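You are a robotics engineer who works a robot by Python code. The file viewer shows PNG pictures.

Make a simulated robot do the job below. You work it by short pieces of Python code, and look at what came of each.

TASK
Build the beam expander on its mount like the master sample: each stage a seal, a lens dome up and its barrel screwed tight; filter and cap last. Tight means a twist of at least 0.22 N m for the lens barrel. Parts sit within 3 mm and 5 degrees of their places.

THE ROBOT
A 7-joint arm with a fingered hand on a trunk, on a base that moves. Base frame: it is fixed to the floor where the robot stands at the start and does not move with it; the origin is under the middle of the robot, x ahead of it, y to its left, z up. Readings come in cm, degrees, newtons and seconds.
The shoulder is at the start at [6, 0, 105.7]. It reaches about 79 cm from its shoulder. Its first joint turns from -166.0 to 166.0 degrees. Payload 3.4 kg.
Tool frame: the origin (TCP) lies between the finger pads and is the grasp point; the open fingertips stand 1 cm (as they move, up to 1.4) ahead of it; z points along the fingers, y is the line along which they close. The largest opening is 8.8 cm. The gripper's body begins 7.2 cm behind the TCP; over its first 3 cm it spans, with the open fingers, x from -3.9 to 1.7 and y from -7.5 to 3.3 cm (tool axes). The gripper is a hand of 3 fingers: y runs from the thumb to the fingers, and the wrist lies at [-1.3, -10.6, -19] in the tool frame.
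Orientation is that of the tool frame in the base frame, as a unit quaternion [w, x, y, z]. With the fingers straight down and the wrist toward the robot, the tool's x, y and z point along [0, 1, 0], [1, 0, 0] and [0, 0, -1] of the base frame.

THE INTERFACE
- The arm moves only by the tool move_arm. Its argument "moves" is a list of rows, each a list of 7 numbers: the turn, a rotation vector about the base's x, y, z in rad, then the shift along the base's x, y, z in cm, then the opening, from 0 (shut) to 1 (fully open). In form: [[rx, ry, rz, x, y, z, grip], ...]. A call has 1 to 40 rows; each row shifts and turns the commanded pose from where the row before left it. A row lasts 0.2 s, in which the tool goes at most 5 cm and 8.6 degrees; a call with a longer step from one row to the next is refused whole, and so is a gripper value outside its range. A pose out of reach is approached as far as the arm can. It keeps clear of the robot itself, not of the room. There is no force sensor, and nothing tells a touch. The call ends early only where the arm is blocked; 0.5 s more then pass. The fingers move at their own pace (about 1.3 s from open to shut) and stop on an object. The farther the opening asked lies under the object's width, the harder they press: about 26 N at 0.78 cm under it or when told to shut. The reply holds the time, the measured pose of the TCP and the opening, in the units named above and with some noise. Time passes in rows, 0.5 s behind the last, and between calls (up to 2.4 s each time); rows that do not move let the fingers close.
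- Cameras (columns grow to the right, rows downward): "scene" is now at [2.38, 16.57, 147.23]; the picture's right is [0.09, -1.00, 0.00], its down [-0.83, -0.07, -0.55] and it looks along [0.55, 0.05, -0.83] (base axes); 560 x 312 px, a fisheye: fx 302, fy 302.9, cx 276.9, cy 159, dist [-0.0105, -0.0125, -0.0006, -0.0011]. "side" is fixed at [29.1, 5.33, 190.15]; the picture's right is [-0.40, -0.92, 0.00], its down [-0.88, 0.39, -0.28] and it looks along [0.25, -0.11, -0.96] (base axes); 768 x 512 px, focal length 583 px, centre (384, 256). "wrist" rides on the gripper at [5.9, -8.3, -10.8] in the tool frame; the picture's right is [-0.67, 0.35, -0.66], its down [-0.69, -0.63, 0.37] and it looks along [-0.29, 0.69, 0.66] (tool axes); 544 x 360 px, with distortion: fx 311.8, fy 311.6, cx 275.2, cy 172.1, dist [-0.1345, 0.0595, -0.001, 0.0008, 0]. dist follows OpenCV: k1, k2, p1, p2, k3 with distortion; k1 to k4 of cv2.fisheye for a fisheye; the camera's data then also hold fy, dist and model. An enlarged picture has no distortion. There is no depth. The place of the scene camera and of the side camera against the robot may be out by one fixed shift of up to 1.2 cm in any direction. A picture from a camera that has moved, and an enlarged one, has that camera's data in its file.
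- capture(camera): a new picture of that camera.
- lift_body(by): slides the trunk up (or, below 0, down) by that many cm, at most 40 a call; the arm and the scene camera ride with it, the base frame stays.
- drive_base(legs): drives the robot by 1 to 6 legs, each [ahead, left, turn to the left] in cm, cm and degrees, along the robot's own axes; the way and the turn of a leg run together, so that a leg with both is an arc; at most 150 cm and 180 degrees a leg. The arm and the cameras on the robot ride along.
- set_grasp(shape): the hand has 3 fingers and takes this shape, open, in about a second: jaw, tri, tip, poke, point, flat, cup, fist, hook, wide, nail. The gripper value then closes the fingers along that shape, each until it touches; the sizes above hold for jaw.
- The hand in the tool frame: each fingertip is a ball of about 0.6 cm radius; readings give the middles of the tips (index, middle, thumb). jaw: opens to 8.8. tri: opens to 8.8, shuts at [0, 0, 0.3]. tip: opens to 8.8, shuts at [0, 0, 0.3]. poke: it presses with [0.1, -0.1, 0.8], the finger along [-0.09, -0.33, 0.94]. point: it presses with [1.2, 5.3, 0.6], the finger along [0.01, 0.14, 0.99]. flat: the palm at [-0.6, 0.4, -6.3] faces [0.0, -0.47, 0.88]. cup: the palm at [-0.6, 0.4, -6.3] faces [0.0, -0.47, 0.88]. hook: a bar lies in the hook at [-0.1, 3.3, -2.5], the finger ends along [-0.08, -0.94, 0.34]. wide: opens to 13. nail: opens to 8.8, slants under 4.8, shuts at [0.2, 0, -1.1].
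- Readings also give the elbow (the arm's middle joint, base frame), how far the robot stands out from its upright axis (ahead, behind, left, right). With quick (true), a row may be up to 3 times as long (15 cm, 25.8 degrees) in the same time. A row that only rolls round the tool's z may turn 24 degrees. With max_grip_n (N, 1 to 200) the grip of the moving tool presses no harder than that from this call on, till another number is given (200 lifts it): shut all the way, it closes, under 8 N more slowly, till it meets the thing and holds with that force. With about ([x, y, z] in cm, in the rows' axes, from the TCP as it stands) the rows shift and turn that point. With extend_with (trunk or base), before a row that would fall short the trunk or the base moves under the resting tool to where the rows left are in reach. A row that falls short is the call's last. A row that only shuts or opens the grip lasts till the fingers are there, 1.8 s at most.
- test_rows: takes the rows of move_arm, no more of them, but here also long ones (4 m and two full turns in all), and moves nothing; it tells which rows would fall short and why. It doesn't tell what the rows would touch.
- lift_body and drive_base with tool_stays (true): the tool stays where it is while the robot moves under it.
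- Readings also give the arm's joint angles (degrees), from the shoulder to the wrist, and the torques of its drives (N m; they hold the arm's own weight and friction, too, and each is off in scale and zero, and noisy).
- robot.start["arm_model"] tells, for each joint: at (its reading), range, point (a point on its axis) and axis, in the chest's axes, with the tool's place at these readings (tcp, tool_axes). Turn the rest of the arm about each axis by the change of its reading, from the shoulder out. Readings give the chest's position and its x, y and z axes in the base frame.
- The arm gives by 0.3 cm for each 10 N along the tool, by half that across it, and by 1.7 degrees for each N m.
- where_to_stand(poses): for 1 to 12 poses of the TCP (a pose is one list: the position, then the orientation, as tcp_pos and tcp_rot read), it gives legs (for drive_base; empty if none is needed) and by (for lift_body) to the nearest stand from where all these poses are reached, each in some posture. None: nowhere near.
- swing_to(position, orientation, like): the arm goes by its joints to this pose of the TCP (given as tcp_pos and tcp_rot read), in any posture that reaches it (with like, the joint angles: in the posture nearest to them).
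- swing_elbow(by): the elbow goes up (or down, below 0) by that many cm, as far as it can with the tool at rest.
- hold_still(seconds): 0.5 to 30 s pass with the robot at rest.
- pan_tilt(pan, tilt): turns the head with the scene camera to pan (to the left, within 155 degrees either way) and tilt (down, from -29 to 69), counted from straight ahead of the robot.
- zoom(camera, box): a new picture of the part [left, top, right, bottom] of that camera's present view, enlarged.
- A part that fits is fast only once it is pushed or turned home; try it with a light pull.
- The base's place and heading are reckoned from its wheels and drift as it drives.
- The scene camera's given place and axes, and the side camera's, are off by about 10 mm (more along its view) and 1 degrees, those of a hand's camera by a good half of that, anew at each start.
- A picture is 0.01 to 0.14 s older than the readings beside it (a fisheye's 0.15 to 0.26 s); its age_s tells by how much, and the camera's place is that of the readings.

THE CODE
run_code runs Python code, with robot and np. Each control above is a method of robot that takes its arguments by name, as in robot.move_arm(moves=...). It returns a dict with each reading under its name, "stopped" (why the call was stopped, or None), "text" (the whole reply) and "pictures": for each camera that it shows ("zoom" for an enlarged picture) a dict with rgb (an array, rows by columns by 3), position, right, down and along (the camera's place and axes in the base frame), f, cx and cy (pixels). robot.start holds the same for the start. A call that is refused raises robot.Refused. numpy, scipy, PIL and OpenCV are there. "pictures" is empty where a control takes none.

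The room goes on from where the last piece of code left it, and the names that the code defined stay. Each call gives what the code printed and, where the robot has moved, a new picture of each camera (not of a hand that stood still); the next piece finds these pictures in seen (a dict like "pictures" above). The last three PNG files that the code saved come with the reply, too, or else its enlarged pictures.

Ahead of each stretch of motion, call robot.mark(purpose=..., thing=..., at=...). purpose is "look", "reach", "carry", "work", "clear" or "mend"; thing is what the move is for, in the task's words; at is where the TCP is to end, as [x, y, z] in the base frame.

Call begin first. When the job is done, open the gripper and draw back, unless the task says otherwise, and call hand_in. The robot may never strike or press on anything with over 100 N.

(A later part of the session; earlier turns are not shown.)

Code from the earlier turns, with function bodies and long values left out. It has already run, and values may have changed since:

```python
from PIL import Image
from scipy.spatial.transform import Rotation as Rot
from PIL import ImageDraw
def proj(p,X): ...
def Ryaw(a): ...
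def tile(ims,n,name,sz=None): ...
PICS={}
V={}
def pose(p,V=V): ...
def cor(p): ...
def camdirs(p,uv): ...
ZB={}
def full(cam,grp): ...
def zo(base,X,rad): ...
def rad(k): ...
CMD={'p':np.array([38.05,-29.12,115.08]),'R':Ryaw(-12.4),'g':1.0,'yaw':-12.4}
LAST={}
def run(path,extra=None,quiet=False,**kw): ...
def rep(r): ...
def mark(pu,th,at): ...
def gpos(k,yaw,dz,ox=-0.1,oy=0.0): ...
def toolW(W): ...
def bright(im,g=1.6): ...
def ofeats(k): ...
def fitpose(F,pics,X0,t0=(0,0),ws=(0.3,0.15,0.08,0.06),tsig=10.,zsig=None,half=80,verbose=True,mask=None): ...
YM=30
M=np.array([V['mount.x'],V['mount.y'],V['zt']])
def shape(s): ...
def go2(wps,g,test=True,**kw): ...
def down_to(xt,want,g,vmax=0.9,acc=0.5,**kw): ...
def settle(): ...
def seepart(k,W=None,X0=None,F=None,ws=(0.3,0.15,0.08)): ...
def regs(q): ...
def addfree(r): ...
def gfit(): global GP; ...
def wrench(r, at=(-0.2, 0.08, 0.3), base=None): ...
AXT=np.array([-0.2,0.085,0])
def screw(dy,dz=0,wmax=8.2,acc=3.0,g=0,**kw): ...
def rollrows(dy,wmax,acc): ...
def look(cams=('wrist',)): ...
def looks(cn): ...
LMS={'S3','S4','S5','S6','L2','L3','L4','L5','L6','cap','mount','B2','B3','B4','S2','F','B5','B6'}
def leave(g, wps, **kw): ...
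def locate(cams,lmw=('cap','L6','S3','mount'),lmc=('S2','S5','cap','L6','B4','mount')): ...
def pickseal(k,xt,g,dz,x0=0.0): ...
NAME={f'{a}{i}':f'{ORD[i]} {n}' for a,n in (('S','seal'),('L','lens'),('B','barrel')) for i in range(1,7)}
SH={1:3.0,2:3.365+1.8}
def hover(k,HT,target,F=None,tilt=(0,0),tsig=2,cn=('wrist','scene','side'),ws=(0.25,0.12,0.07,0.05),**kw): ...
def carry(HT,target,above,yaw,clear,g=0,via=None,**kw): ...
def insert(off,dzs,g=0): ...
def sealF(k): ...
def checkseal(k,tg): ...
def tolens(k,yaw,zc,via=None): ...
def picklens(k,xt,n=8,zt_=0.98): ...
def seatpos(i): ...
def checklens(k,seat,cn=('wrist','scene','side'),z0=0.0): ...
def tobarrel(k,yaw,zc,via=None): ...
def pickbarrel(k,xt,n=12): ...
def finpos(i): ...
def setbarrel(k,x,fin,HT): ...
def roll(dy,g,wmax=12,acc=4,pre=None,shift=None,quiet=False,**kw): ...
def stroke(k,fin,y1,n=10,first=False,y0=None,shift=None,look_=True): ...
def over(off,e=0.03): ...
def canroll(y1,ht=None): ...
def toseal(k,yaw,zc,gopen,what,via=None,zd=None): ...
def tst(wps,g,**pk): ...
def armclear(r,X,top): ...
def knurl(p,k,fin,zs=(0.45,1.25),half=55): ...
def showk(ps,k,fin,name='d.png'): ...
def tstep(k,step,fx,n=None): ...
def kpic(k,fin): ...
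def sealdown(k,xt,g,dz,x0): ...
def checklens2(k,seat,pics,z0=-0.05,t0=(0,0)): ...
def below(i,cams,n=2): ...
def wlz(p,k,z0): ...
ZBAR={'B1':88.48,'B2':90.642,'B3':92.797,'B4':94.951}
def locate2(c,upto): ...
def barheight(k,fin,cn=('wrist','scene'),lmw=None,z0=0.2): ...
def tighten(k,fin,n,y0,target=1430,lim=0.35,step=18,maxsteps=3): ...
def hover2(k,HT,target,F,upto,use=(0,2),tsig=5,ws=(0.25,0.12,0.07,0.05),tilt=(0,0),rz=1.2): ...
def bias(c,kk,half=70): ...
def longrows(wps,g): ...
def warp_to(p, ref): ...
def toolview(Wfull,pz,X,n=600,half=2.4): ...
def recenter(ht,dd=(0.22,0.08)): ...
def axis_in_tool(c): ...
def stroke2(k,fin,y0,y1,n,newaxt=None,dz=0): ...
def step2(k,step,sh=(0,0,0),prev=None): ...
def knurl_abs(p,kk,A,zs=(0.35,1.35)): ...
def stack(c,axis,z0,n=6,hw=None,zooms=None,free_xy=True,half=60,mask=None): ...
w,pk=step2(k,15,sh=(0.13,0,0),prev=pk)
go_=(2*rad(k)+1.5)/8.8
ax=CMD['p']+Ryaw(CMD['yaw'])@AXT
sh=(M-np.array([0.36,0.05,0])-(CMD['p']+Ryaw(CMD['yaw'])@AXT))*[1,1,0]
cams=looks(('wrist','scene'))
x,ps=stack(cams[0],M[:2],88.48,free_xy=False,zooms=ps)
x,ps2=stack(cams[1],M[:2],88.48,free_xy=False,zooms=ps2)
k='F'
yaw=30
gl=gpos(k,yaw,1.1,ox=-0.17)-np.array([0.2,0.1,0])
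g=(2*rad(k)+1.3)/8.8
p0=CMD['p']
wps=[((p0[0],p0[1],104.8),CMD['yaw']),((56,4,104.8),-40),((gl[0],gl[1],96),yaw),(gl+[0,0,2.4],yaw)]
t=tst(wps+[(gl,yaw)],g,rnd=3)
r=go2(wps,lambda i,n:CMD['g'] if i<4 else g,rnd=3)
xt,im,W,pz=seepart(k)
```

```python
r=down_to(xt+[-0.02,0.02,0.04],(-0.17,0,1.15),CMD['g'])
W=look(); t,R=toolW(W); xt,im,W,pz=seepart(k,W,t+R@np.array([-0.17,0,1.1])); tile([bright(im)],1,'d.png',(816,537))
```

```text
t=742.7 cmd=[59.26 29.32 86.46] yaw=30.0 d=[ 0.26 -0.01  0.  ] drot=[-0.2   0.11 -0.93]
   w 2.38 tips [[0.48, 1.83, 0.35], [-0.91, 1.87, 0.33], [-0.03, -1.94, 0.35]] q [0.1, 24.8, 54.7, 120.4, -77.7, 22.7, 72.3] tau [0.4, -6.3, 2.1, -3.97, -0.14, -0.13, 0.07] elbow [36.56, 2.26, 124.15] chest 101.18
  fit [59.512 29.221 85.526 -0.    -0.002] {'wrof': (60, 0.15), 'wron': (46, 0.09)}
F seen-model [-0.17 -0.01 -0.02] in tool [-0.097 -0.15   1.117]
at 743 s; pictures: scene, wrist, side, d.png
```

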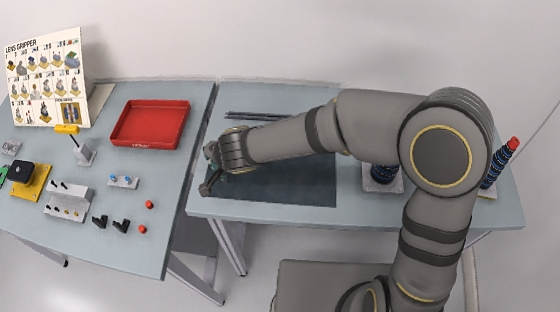

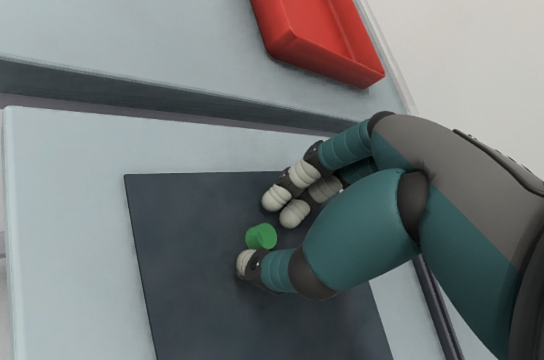

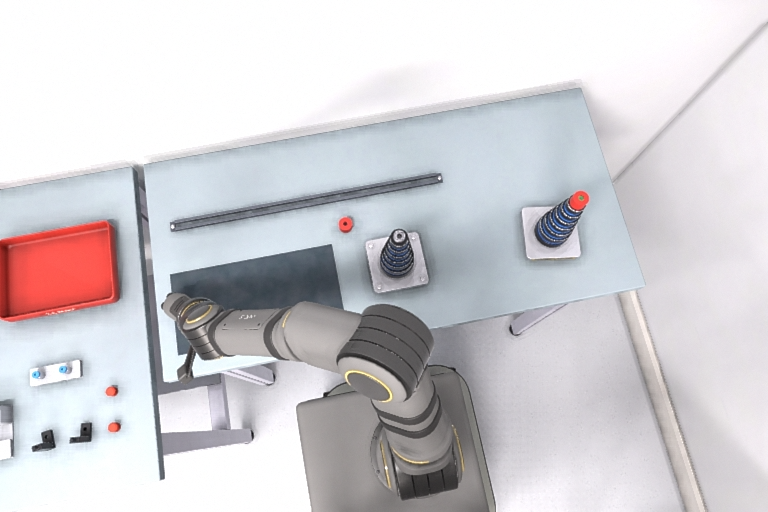

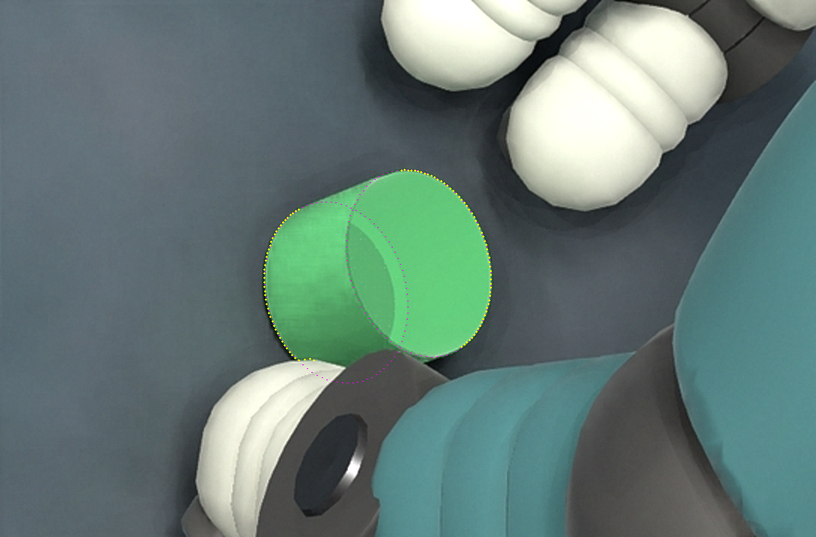

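```python
d=Ryaw(yaw)@np.array([0.06,-0.21,0]); p1=CMD['p']+d
r=run([np.r_[p1,yaw,CMD['g']],np.r_[p1,yaw,0]],max_grip_n=5); LMS.discard(k)
W=look(); t,R=toolW(W); pz=zo(W,t+R@np.array([-0.17,0,0.6]),1.7)
x,ims=fitpose(ofeats(k),[pz],t+R@np.array([-0.17,0.0,1.1]),(0,0),ws=(0.2,0.1,0.06),tsig=3); HT=R.T@(x[:3]-t); print(HT.round(3),x[3:].round(1)); tile([bright(ims[0])],1,'d.png',(816,537))
```

```text
t=744.4 cmd=[59.05 29.27 86.46] yaw=30.0 d=[0.2  0.12 0.07] drot=[-0.26  0.02 -0.77]
   w 0.36 tips [[0.52, 0.9, 0.43], [-0.91, 0.9, 0.38], [0.04, -1.02, 0.29]] q [0.4, 24.2, 55.0, 121.0, -77.5, 22.5, 72.4] tau [0.24, -6.3, 1.62, -3.86, -0.06, -0.16, -0.01] elbow [36.31, 2.3, 124.25] chest 101.19
  fit [59.589 29.197 85.381 -0.253 -1.974] {'wrof': (16, 0.36), 'wron': (23, 0.08)}
[-0.162  0.091  1.171] [-0.3 -2. ]
at 744 s; pictures: scene, wrist, side, d.png
```

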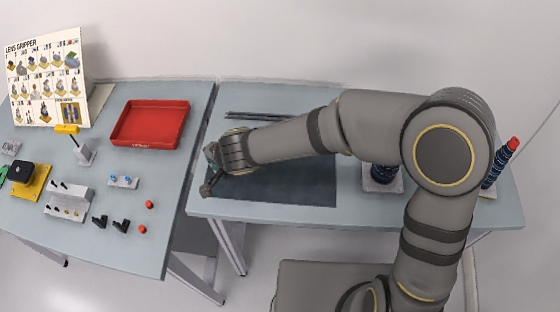

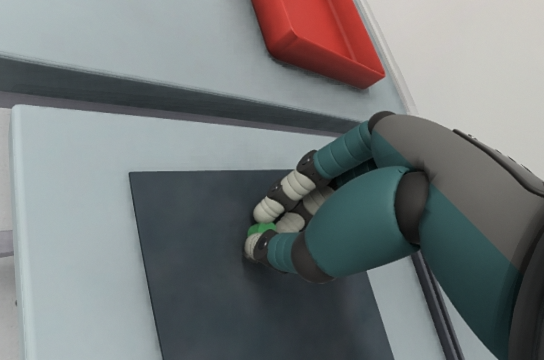

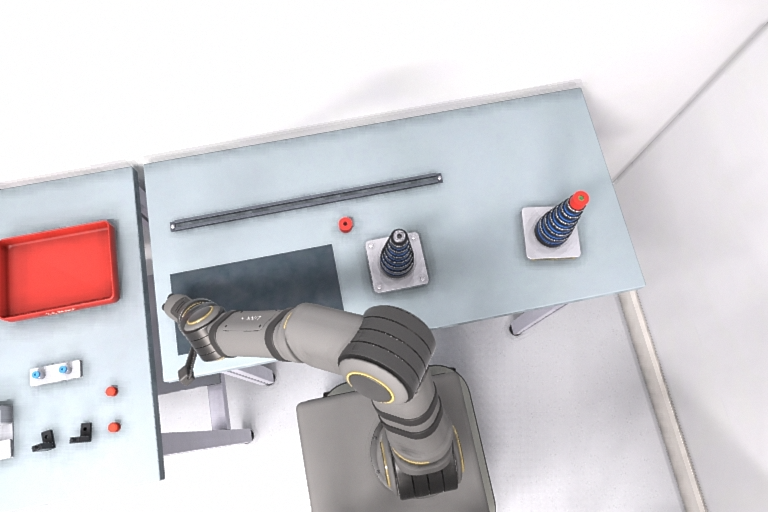

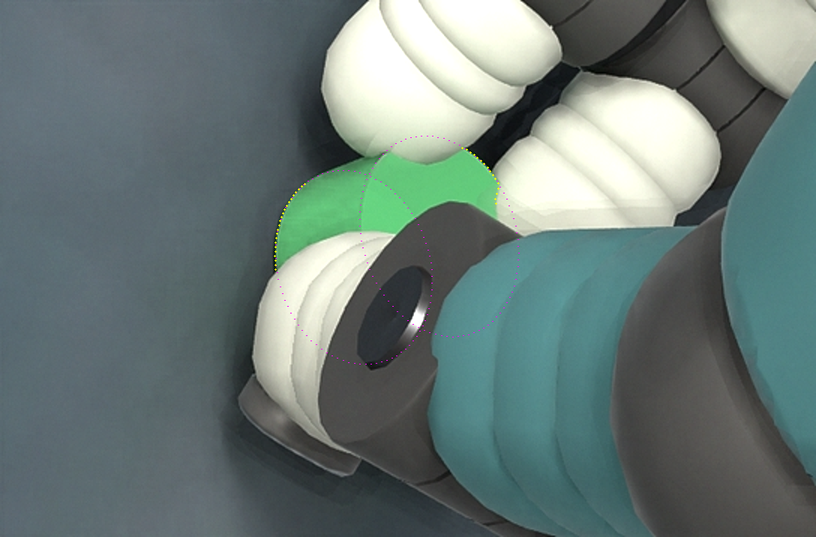

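```python
seat=M+[0,0,SH[7]+0.6]; mark('carry',NAME[k],seat+[0,0,1.15])
pz0=pz; W0=W
r=go2([(CMD['p']+[0,0,1.2],yaw)],0,vmax=0.6,acc=0.4,test=False)
W=look(); t,R=toolW(W); pz=zo(W,t+R@np.array([-0.17,0,0.6]),1.7)
x,ims=fitpose(ofeats(k),[pz],t+R@HT,(0,0),ws=(0.2,0.1,0.06),tsig=3); HT2=R.T@(x[:3]-t); print(HT2.round(3),x[3:].round(1))
a=toolview(W0,pz0,np.array([-0.17,0.05,0.7]),half=1.4); b=toolview(W,pz,np.array([-0.17,0.05,0.7]),half=1.4)
tile([bright(a,1.2),bright(b,1.2),np.stack([a.mean(2),b.mean(2),b.mean(2)],-1).astype('uint8')],3,'d.png')
```

```text
t=745.5 cmd=[59.05 29.27 87.66] yaw=30.0 d=[0.27 0.13 0.01] drot=[-0.26  0.02 -0.77]
   w 0.38 tips [[0.53, 0.8, 0.46], [-0.91, 0.9, 0.38], [0.14, -1.03, 0.3]] q [2.8, 23.0, 57.7, 120.5, -72.6, 23.2, 67.9] tau [0.31, -5.63, 2.15, -4.43, -0.03, -0.16, 0.01] elbow [35.85, 2.05, 124.33] chest 101.18
  fit [ 59.662  29.195  86.491 -13.066 -22.36 ] {'wrof': (19, 1.31), 'wron': (22, 0.17)}
[-0.167  0.205  1.186] [-13.1 -22.4]
at 746 s; pictures: scene, wrist, side, d.png
```

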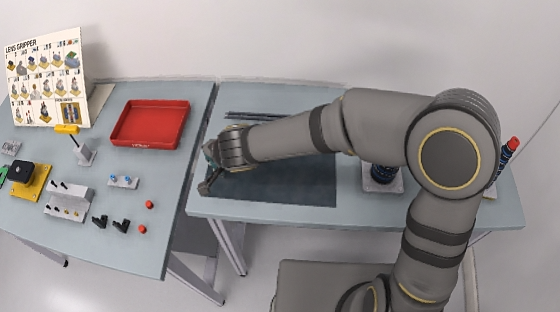

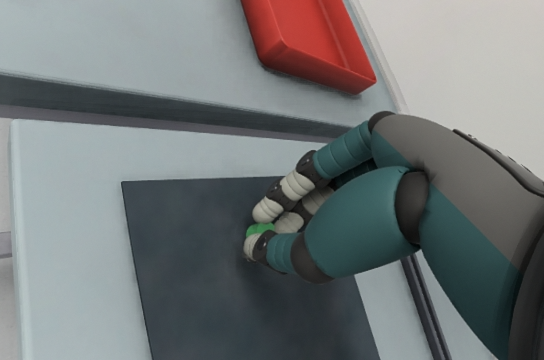

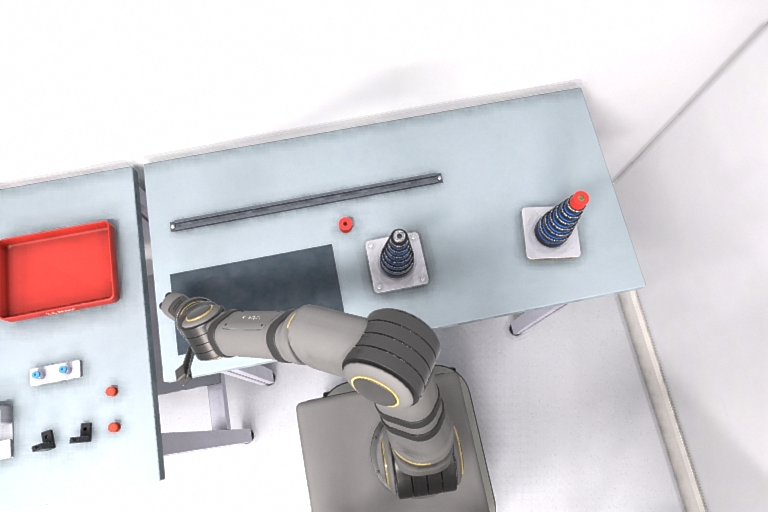

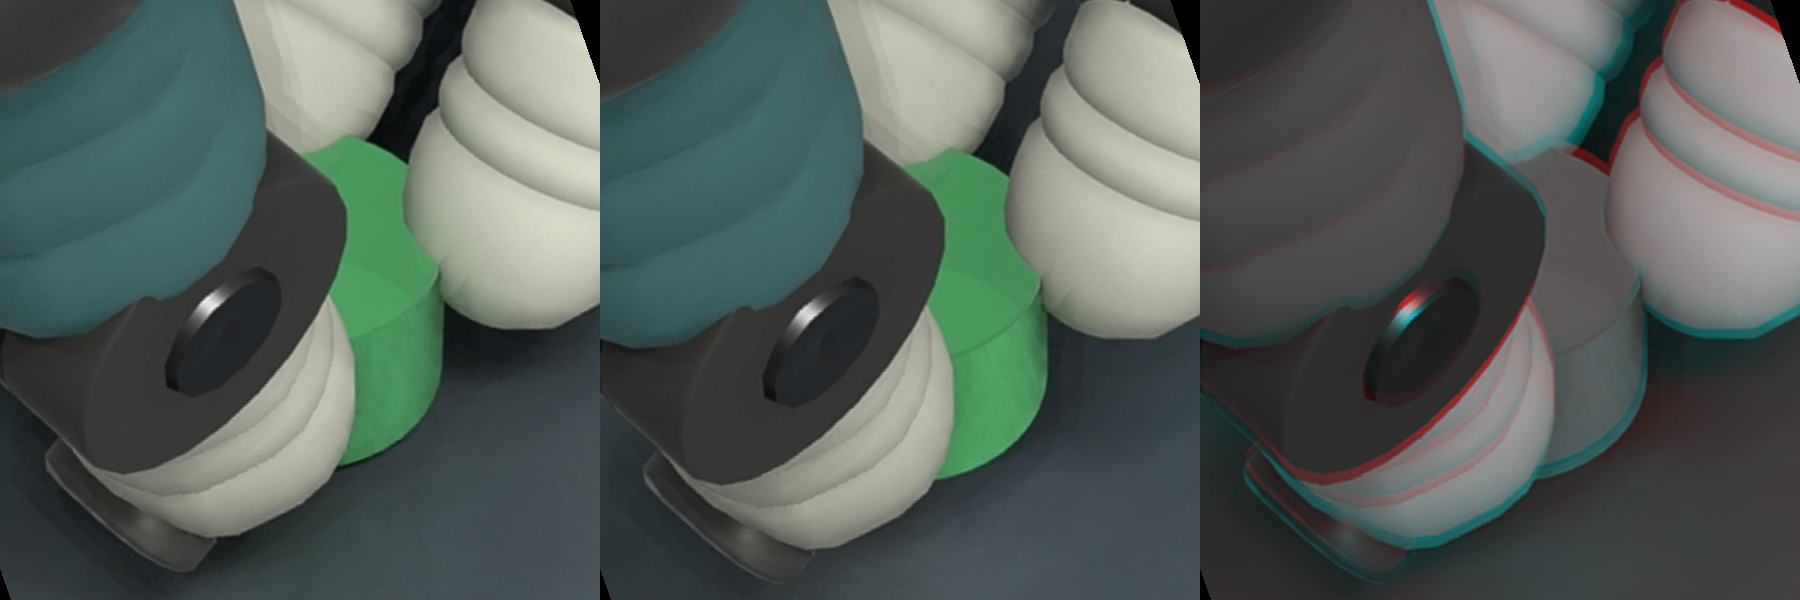

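```python
HT=np.array([-0.16,0.07,1.2])
hov=seat+[0,0,0.7]-Ryaw(YM)@HT-np.array([0.2,0.08,0.0]); z=hov[2]+2.0
wps=[((CMD['p'][0],CMD['p'][1]-3,z-7),YM),((56,5,z),YM),((hov[0],hov[1],z),YM),(hov,YM)]
r=go2(wps,0,vmax=4.0,acc=1.0,rnd=4); settle()
cams=looks(('wrist','scene','side')); locate2(cams[0],6); t,R=toolW(cams[0]); X0=t+R@HT; print((X0-seat).round(3))
pics=[zo(c,X0+[0,0,0.2],1.7) for c in cams]; tile([bright(p['rgb'],1.2) for p in pics],3,'d.png',(660,470))
```

```text
t=749.9 cmd=[ 54.25  -7.84 103.54] yaw=30.0 d=[ 0.09  0.03 -0.08] drot=[-0.1   0.06 -0.67]
   w 0.0 tips [[0.59, 0.44, 0.4], [-0.86, 0.25, 0.36], [0.03, -0.32, 0.13]] q [98.3, 72.3, 123.8, 119.7, -50.5, 71.5, -9.5] tau [0.54, -5.55, 4.59, -2.27, 0.11, -0.52, 0.05] elbow [17.37, -21.32, 111.09] chest 101.31
t=750.4 cmd=[ 54.25  -7.84 103.54] yaw=30.0 d=[ 0.09  0.02 -0.08] drot=[ 0.04 -0.16 -0.93]
   w 0.0 tips [[0.59, 0.44, 0.4], [-0.86, 0.25, 0.36], [0.03, -0.32, 0.13]] q [98.3, 72.3, 123.7, 119.6, -50.5, 71.5, -9.5] tau [0.03, -6.11, 4.48, -2.56, 0.12, -0.48, 0.02] elbow [17.37, -21.32, 111.09] chest 101.31
   wrist {'T1:wl@1237': 0.16, 'T2:wl@1237': 0.11, 'T3:wl@1237': 0.08, 'T4:wl@1237': 0.09, 'T5:wl@1238': 0.11, 'T6:wl@1238': 0.12} [-0.03, 0.0, 0.01, 0.04, 0.05, -0.0]
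[-0.042 -0.105  0.681]
at 750 s; pictures: scene, wrist, side, d.png
```

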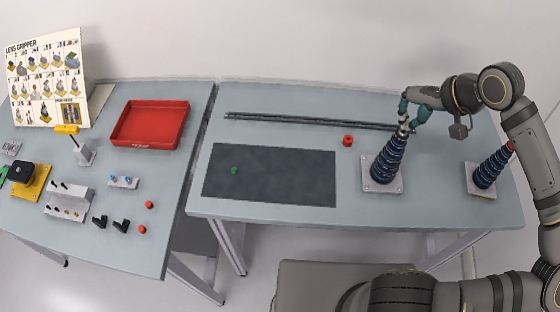

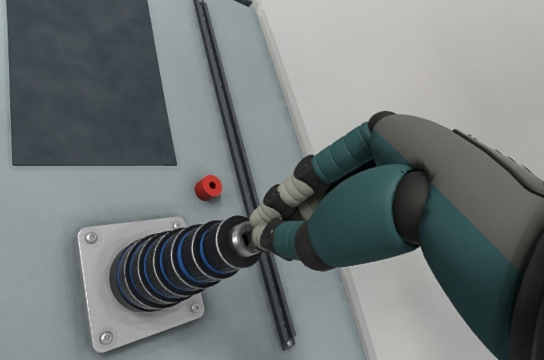

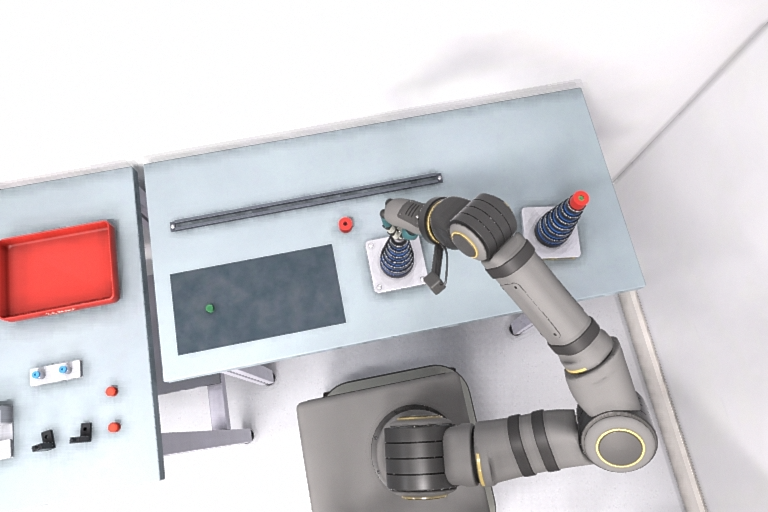

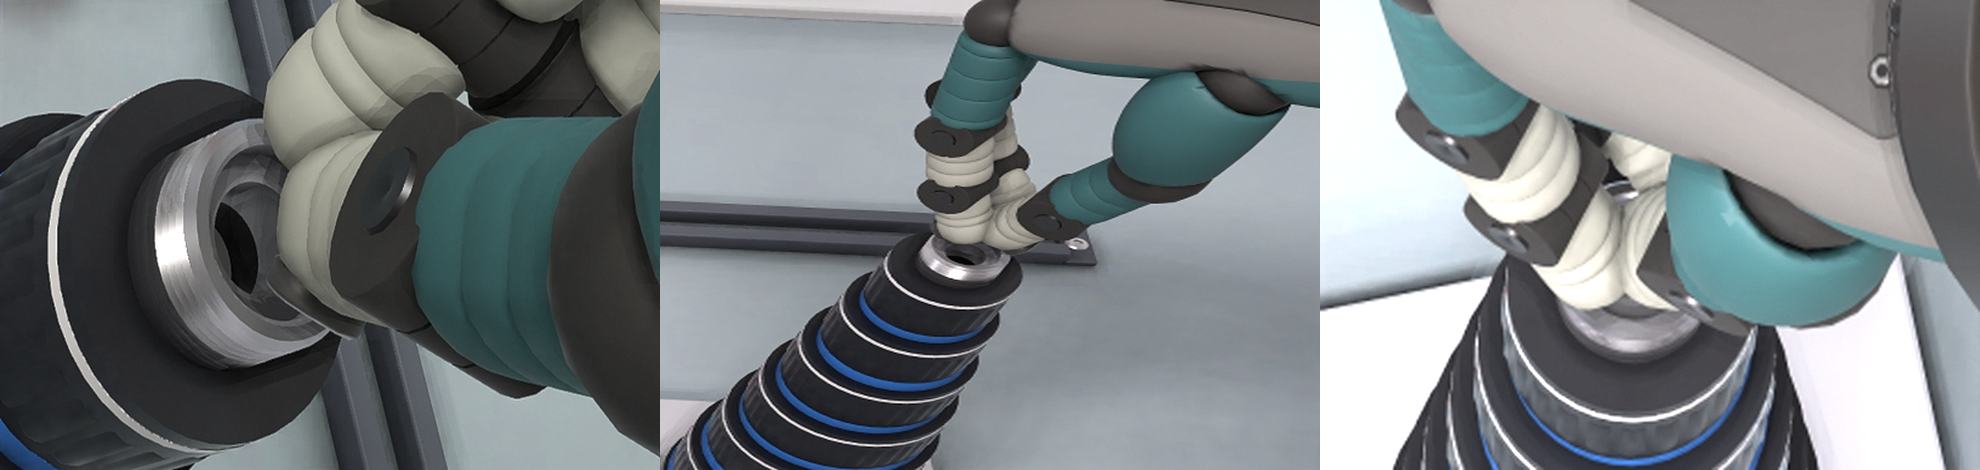

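```python
def onplane(c,uv,z):
    pos,Mc=pose(c); D=camdirs(c,np.array([uv],float))@Mc.T; return pos+D[0]*(z-pos[2])/D[0,2]
Xf=onplane(cams[2],(210,308.5),85.85); print(Xf)
pf=[zo(c,Xf,1.5) for c in cams[1:]]; tile([bright(p['rgb'],1.3) for p in pf],2,'d.png',(900,640))
```

```text
[59.99636335 26.12641819 85.85      ]
at 750 s; pictures: d.png
```

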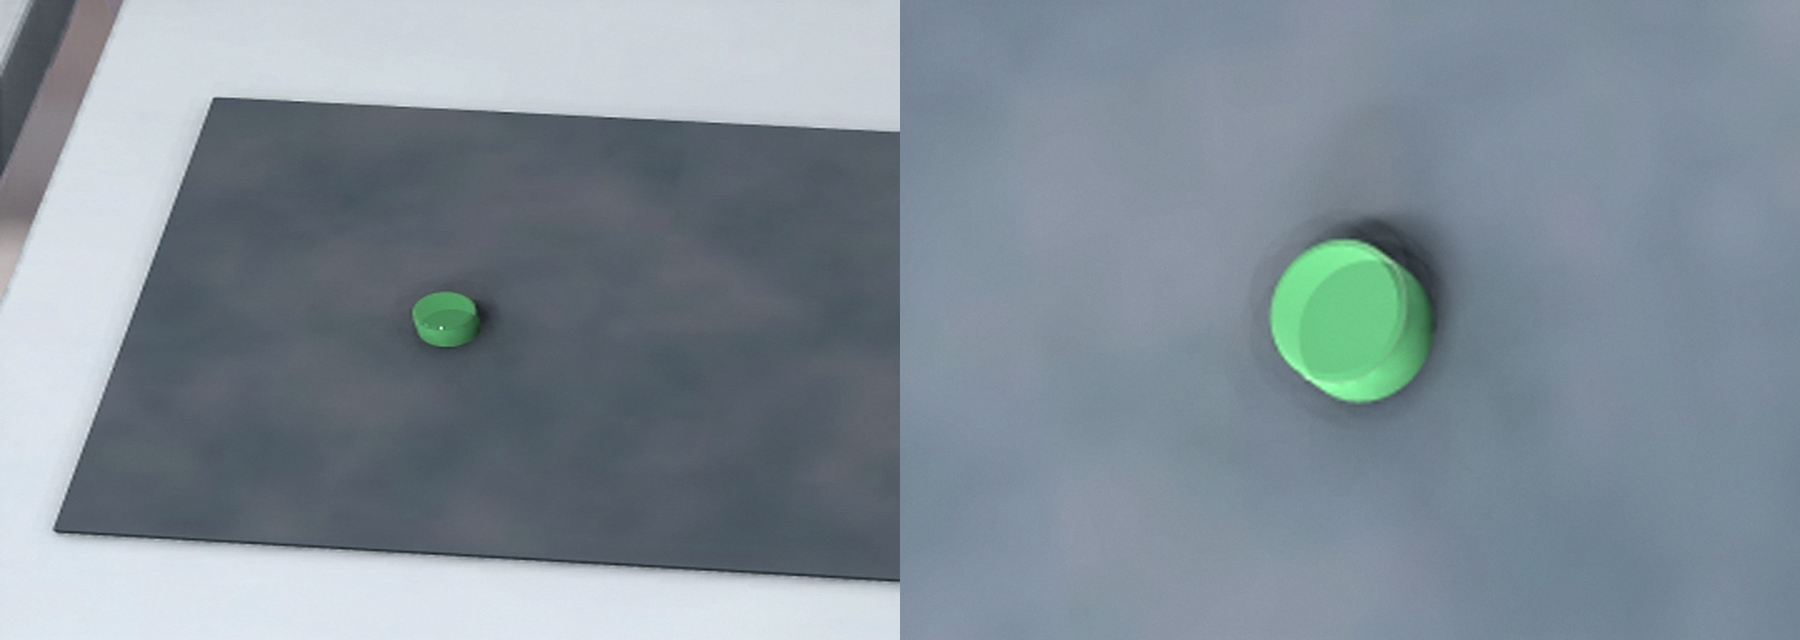

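```python
x,ims=fitpose(ofeats(k),pf,np.r_[Xf[:2],85.37],(0,0),ws=(0.3,0.15,0.08),tsig=1.0); print(x.round(2))
V['F.x'],V['F.y']=x[0],x[1]
gl=gpos(k,yaw,0.97,ox=-0.17,oy=0.05)-np.array([0.22,0.08,0]); g=(2*rad(k)+1.3)/8.8
p0=CMD['p']; wps=[((p0[0]+0.2,p0[1]+1.5,104.6),yaw),((56,5,104.6),yaw),((gl[0],gl[1],95),yaw),(gl+[0,0,2.4],yaw)]
t=tst(wps+[(gl,yaw)],g,rnd=3); print(t); assert t[1].startswith('every')
mark('mend',NAME[k],gl)
r=go2(wps,lambda i,n:0 if i<2 else g,rnd=3); addfree(r)
xt,im,W,pz=seepart(k); print(armclear(r,M,101.9)[1])
old=[PICS[i] for i in range(1222,1232) if PICS[i]['cam']=='wrist' and PICS[i]['f']>400][0]
tile([bright(old['rgb'],1.2),bright(pz['rgb'],1.2)],2,'d.png',(900,600))
```

```text
fit [60.004 26.13  85.302 -0.102  0.444] {'scof': (60, 0.2), 'scon': (60, 0.25), 'siof': (60, 0.09), 'sion': (60, 0.12)}
[60.   26.13 85.3  -0.1   0.44]
(13, 'every row is in reach')
t=753.9 cmd=[59.66 26.17 88.74] yaw=30.0 d=[ 0.22  0.14 -0.01] drot=[-0.06 -0.1  -0.93]
   w 2.55 tips [[0.48, 1.86, 0.29], [-0.86, 1.82, 0.37], [0.01, -1.89, 0.27]] q [12.8, 18.8, 62.1, 123.2, -62.9, 19.1, 56.3] tau [0.59, -5.48, 1.72, -3.93, 0.03, -0.33, -0.02] elbow [33.99, 0.85, 125.17] chest 101.24
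  fit [59.978 26.038 85.166 -0.001 -0.   ] {'wrof': (50, 0.21), 'wron': (60, 0.06)}
F seen-model [-0.03 -0.09 -0.2 ] in tool [-0.211  0.079  3.551]
[32.6, 30.8, 30.2, 28.3, 26.4, 28.6, 29.9]
at 754 s; pictures: scene, wrist, side, d.png
```

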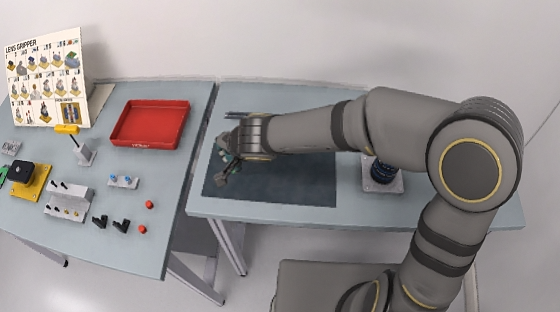

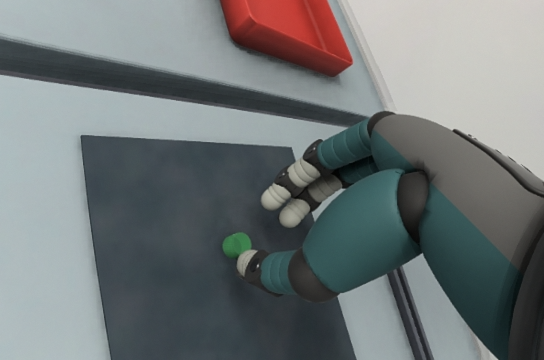

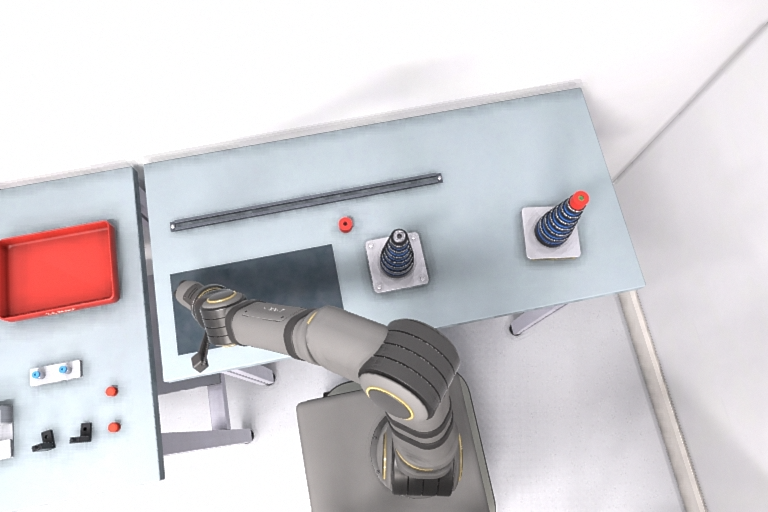

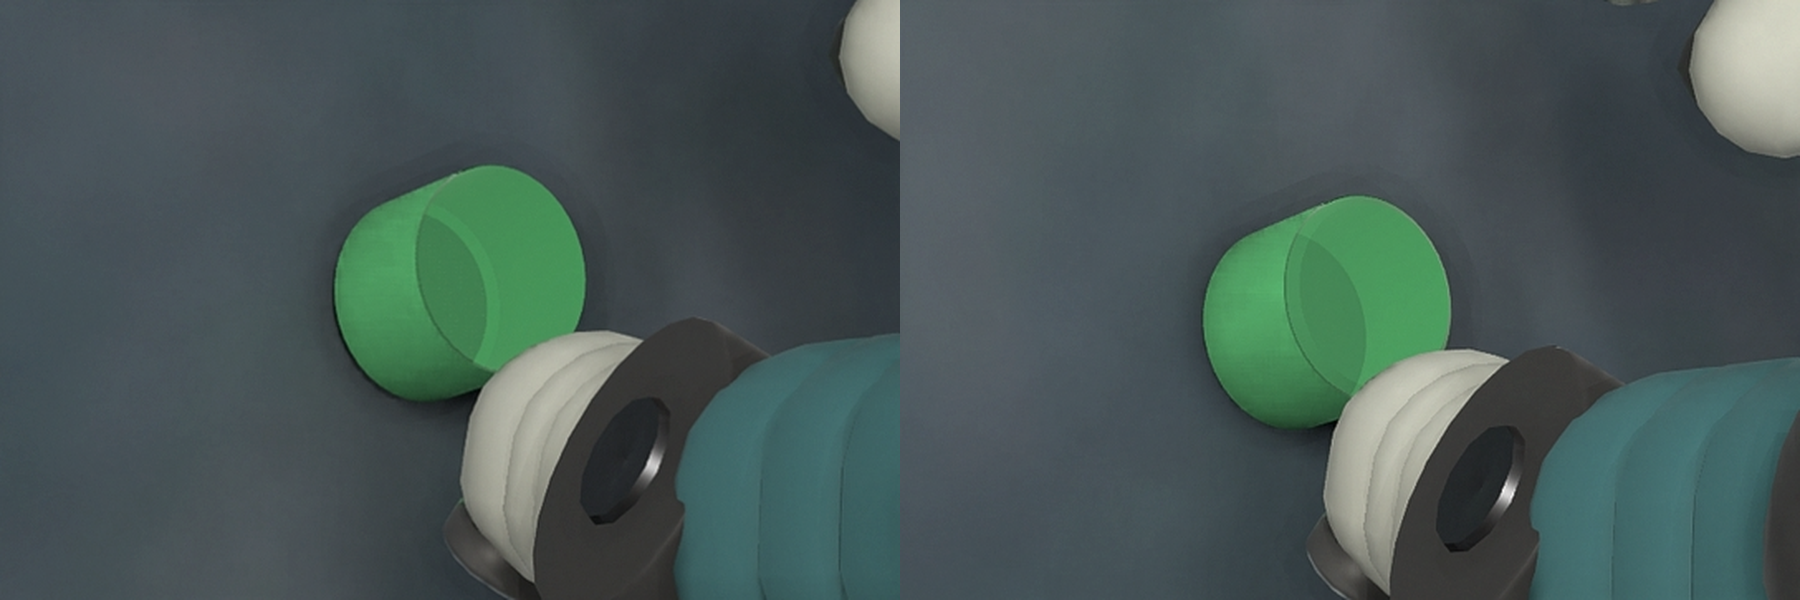

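```python
def Rt(yaw,tilt):  # tilt>0: the tool's +x side (camera) goes down
    return Ryaw(yaw)@Rot.from_euler('y',-tilt,degrees=True).as_matrix()
print((Rt(0,30)@np.array([1,0,0])).round(2),(Rt(0,30)@np.array([-1.3,-10.6,-19])).round(1),(Rt(0,-55)@np.array([-1.3,-10.6,-19])).round(1))
FS={'p':CMD['p'].copy(),'R':CMD['R'].copy()}
PT=np.array([0.0,0.0,0.3])
def frows(states):
    p,R=FS['p'],FS['R']; rows=[]
    for q,Rq,g in states:
        rows.append([float(a) for a in Rot.from_matrix(Rq@R.T).as_rotvec()]+[float(a) for a in q-p]+[float(g)]); p,R=q,Rq
    return rows
def st(P,yaw,tilt,g): R=Rt(yaw,tilt); return (np.array(P,float)-R@PT,R,g)
PF=np.array([59.8,26.05,85.27])
for yw in (30,15,0,-15):
    S=[st(PF+[0,0,2.5],yw,30,0.3),st(PF+[0,0,0.7],yw,30,0.3),st(PF+[0,0,1.1],yw,-12,0),st(PF+[0,0,0.7],yw,-55,0),st(PF+[0,0,0.7],yw,30,0.3),st(PF+[0,0,0.7],yw,-55,0),st(PF+[0,0,3],yw,0,0.3)]
    print(yw,robot.test_rows(moves=frows(S))['text'].split('\n')[0][:200])
```

```text
[ 0.    0.87 -0.5 ] [-10.6   8.4  17.1] [-10.6 -16.3   9.8]
30 every row is in reach
15 every row is in reach
0 every row is in reach
-15 every row is in reach
at 754 s; pictures: scene, wrist, side
```

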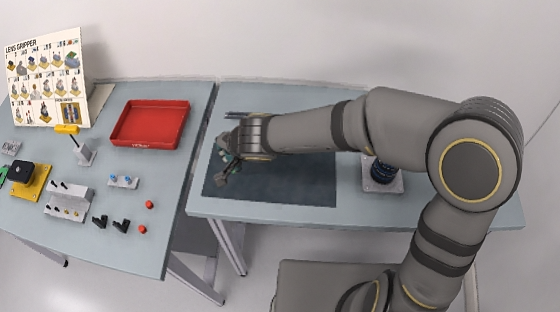

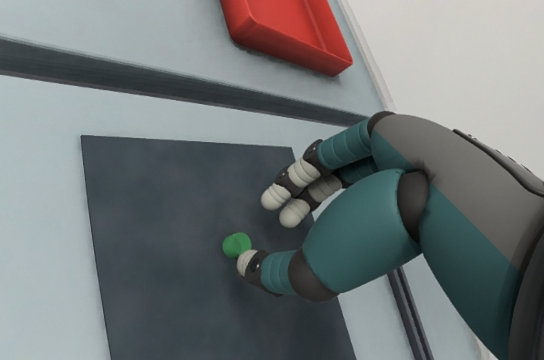

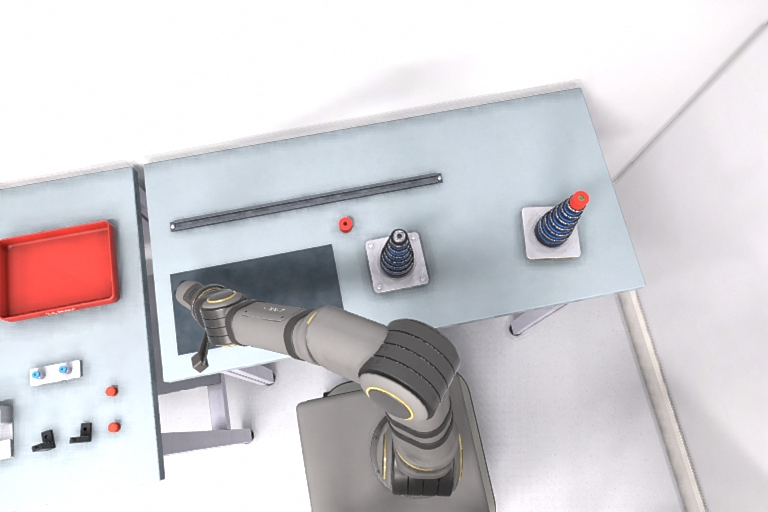

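```python
print(PT,PF,AXT,M,SH,{k:round(v,3) for k,v in V.items() if k.startswith('F.') or k.startswith('C')})
cams=looks(('wrist','scene','side'))
Fp=np.array([V['F.x'],V['F.y'],85.8])
ps=[zo(c,Fp,2.0) for c in cams]
tile([bright(p['rgb'],1.2) for p in ps],3,'a.png',(660,470))
Image.fromarray(cams[0]['rgb']).save('b.png')
Image.fromarray(cams[2]['rgb']).save('c.png')
```

```text
[0.  0.  0.3] [59.8  26.05 85.27] [-0.33 -0.04  0.  ] [54.59162496 -7.86780464 85.10902645] {1: 3.0, 2: 5.165, 3: 7.333, 4: 9.496, 5: 11.641, 6: np.float64(13.795973549493027), 7: np.float64(15.925973549493037)} {'F.x': np.float64(60.004), 'F.y': np.float64(26.13), 'F.r': np.float64(0.644), 'F.h': np.float64(0.916)}
at 754 s; pictures: a.png, b.png, c.png
```

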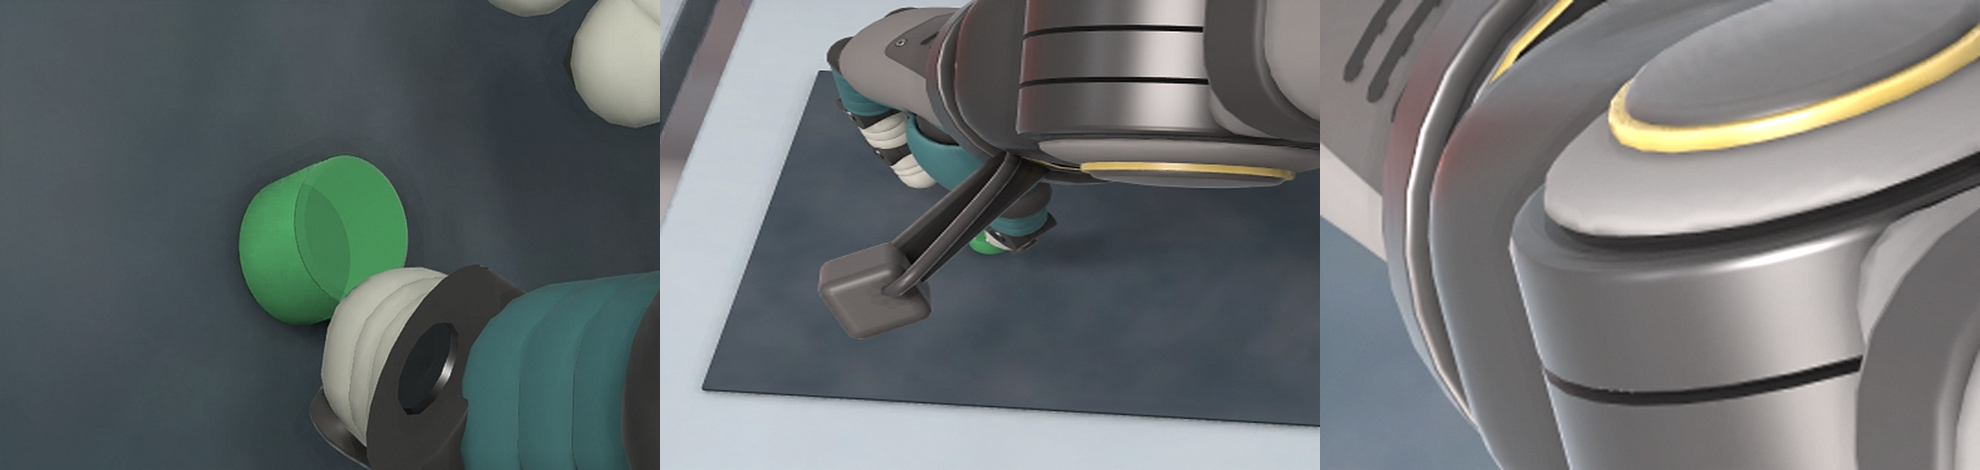

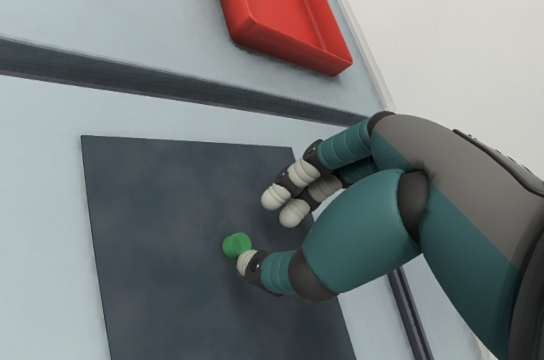

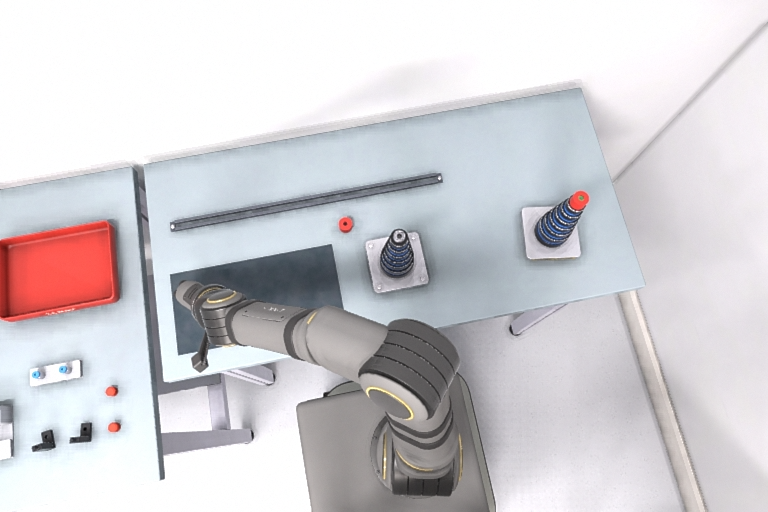

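```python
FS.update(P=CMD['p']+CMD['R']@PT,yaw=30.,tilt=0.,g=CMD['g'])
def prof(n):
    t=np.arange(1,n+1)/n; return t-np.sin(2*np.pi*t)/(2*np.pi)*0.75
def fseg(a,b,n,g):
    out=[]
    for i,s in enumerate(prof(n)):
        out.append((np.array(a[0])*(1-s)+np.array(b[0])*s,a[1]*(1-s)+b[1]*s,a[2]*(1-s)+b[2]*s,g(i,n) if callable(g) else g))
    return out
def fcur(): return (FS['P'].copy(),FS['yaw'],FS['tilt'])
def frun(S,test=True,**kw):
    rows=frows([st(*s) for s in S]); A=np.array(rows)
    assert np.degrees(np.linalg.norm(A[:,:3],axis=1)).max()<8.55 and np.linalg.norm(A[:,3:6],axis=1).max()<5, (np.degrees(np.linalg.norm(A[:,:3],axis=1)).max())
    if test:
        t=robot.test_rows(moves=rows)['text']
        if not t.startswith('every row'): print(t); raise RuntimeError
    r=robot.move_arm(moves=rows,**kw); s=S[-1]; p,R,g=st(*s)
    FS.update(P=np.array(s[0],float),yaw=s[1],tilt=s[2],g=g,p=p,R=R); CMD.update(p=p.copy(),R=R,g=g,yaw=s[1]); LAST['r']=r
    if r['stopped']: print('STOPPED',r['text'])
    rep(r); return r
mark('mend','filter',PF+[0,0,2.2])
shape('tip'); print(LAST['r']['fingertips'],LAST['r']['gripper_width'])
r=frun(fseg(fcur(),(PF+[0,0,2.2],5.,30.),9,2.4/8.8))
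```

```text
[[-0.01, 5.02, 0.17], [-0.71, -0.26, -3.59], [-0.05, -4.89, 0.08]] 8.28
t=757.1 cmd=[59.79 26.2  87.73] yaw=5.0 d=[ 0.27  0.12 -0.05] drot=[-0.08 -0.42 -0.61]
   w 2.22 tips [[0.04, 1.66, 0.34], [-0.79, -0.28, -3.98], [-0.06, -1.77, 0.3]] q [-26.7, 34.9, 44.6, 105.0, -78.4, 72.6, 81.7] tau [0.22, -8.54, 2.03, -3.88, -0.29, 0.2, 0.02] elbow [39.32, 9.02, 121.21] chest 101.24
at 757 s; pictures: scene, wrist, side
```

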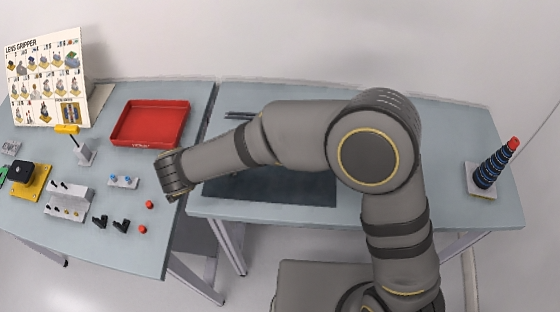

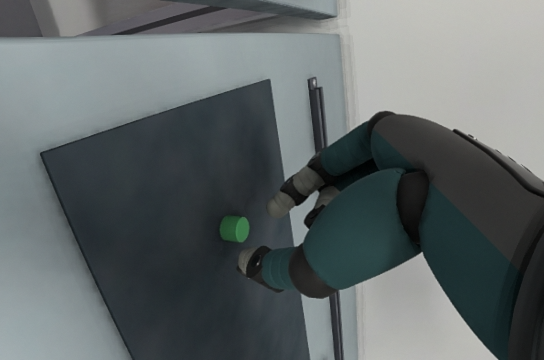

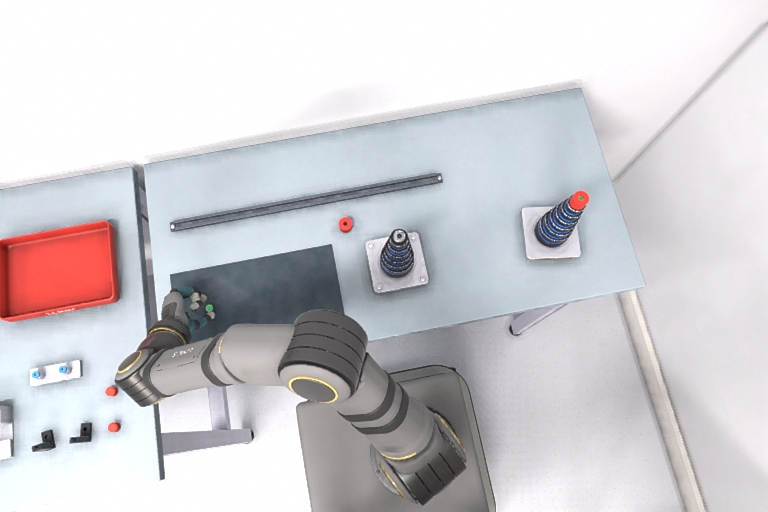

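```python
W=look(); X0=np.array([V['F.x'],V['F.y'],85.28]); pz=zo(W,X0+[0,0,0.6],2.0)
print(ofeats('F'))
FU=[('of',1.0,0.56,'far','green',-1),('on',0.0,0.644,'near','green',-1)]
t,R=toolW(W); print(t,np.degrees(Rot.from_matrix(R@FS['R'].T).as_rotvec()))
for F_ in (ofeats('F'),FU):
  for zs in (None,0.01):
    x,ims=fitpose(F_,[pz],X0,(0,0),ws=(0.3,0.15,0.08),tsig=0.05,zsig=zs)
    print('bottom in tool',(R.T@(x[:3]-t)).round(3),'rel pinch (world)',(x[:3]-(t+R@PT)).round(3))
ps=zo(full('side','s'),X0+[0,0,0.6],3.0)
tile([bright(ims[0],1.4),bright(pz['rgb'],1.5),bright(ps['rgb'],1.2)],3,'a.png',(660,600))
```

```text
[('of', np.float64(0.9158376797730383), np.float64(0.6438328840395102), 'far', 'green', -1), ('on', 0.0, np.float64(0.6438328840395102), 'near', 'green', -1)]
[60.07993074 26.26361647 87.76524082] [-0.03461039 -0.26569153 -0.66660254]
  fit [59.92  26.301 85.41  -0.007 -0.006] {'wrof': (60, 1.11), 'wron': (60, 0.36)}
bottom in tool [ 1.222 -0.168  2.014] rel pinch (world) [-0.173  0.187 -2.096]
  fit [59.962 26.254 85.367 -0.009 -0.008] {'wrof': (60, 1.23), 'wron': (60, 0.39)}
bottom in tool [ 1.2   -0.129  2.075] rel pinch (world) [-0.13   0.14  -2.138]
  fit [60.    26.213 85.325 -0.     0.   ] {'wrof': (60, 0.22), 'wron': (60, 0.19)}
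bottom in tool [ 1.183 -0.094  2.134] rel pinch (world) [-0.092  0.099 -2.181]
  fit [60.014 26.198 85.312 -0.002 -0.001] {'wrof': (60, 0.15), 'wron': (60, 0.23)}
bottom in tool [ 1.176 -0.082  2.153] rel pinch (world) [-0.079  0.084 -2.193]
at 757 s; pictures: a.png
```

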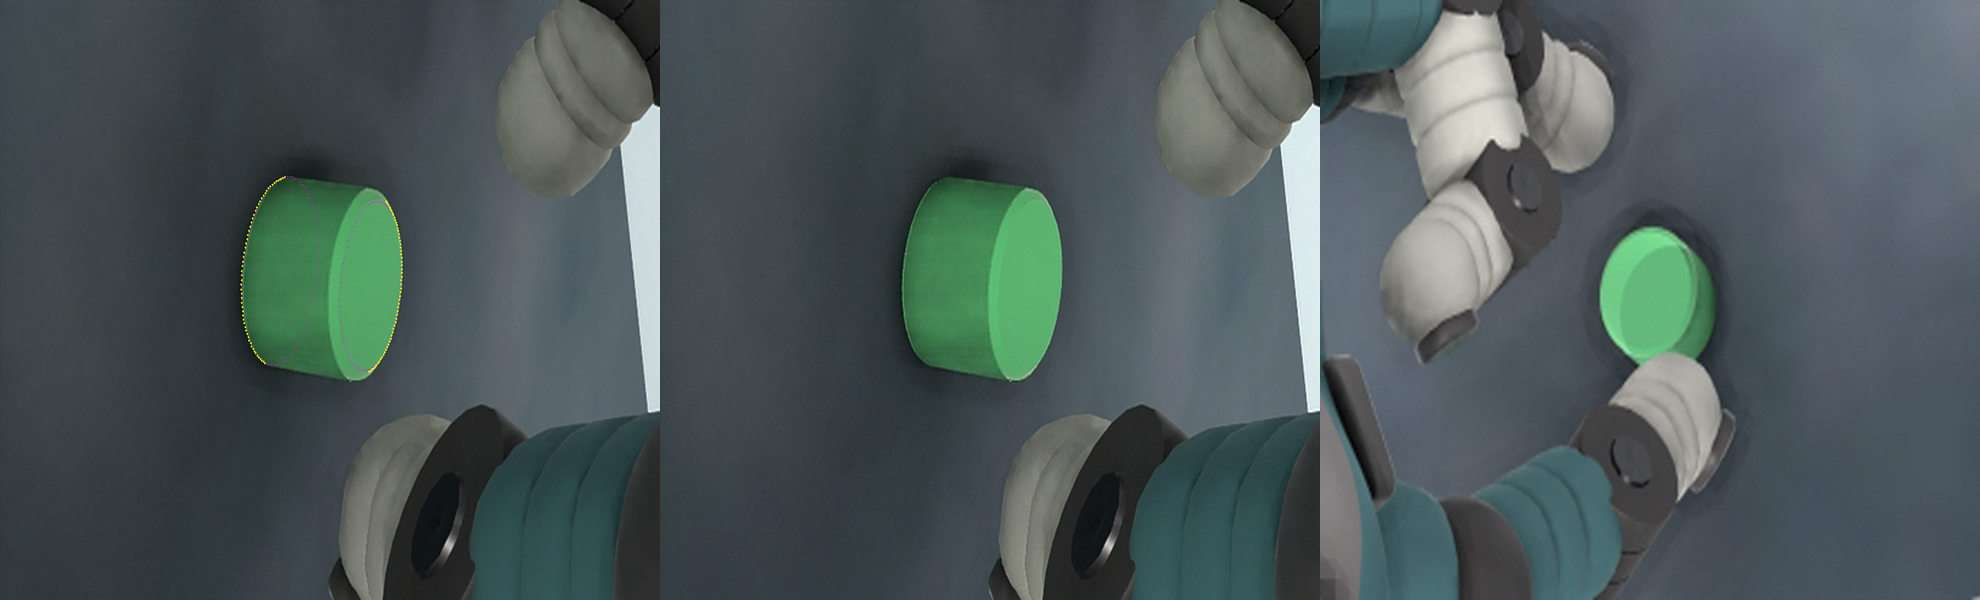

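```python
Pg=FS['P']+np.array([-0.04,0.09,-2.19+0.69])
mark('mend','filter',st(Pg,5,30,0)[0])
r=frun(fseg(fcur(),(Pg,5.,30.),4,FS['g'])+[(Pg,5.,30.,FS['g'])])
def drawtips(W,pz,im,r,sc=2):
    t,R=toolW(W); q=cor(pz); d=ImageDraw.Draw(im)
    for tp in r['fingertips']:
        X=t+R@np.array(tp); v=X-q['position']; v/=np.linalg.norm(v); e1=np.cross(v,[0,0,1.]); e1/=np.linalg.norm(e1); e2=np.cross(v,e1); a=np.linspace(0,6.28,60)
        u=proj(q,X+0.6*(np.cos(a)[:,None]*e1+np.sin(a)[:,None]*e2))*sc
        for w in u: d.ellipse([w[0]-1.5,w[1]-1.5,w[0]+1.5,w[1]+1.5],fill=(0,255,255))
    return im
W=look(); X0=np.array([V['F.x'],V['F.y']+0.07,85.30]); pz=zo(W,X0+[0,0,0.6],2.6); t,R=toolW(W)
x,ims=fitpose(FU,[pz],X0,(0,0),ws=(0.2,0.12,0.06),tsig=0.05,zsig=0.02)
print('rel pinch (world)',(x[:3]-(t+R@PT)).round(3))
ps=zo(full('side','s'),X0+[0,0,0.6],3.0)
tile([bright(drawtips(W,pz,ims[0],r),1.4),bright(ps['rgb'],1.2)],2,'a.png',(900,800))
```

```text
t=758.2 cmd=[59.75 26.29 86.23] yaw=5.0 d=[ 0.16 -0.03  0.09] drot=[-0.01 -0.3  -0.47]
   w 2.41 tips [[0.06, 1.79, 0.33], [-0.79, -0.28, -3.98], [-0.01, -1.82, 0.23]] q [-27.7, 36.6, 43.4, 105.4, -79.9, 72.0, 83.8] tau [-0.06, -8.78, 1.94, -3.52, -0.41, 0.21, 0.1] elbow [39.81, 9.5, 120.88] chest 101.24
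  fit [60.02  26.284 85.264  0.001  0.   ] {'wrof': (60, 0.17), 'wron': (60, 0.08)}
rel pinch (world) [-0.018  0.093 -0.723]
at 758 s; pictures: scene, wrist, side, a.png
```

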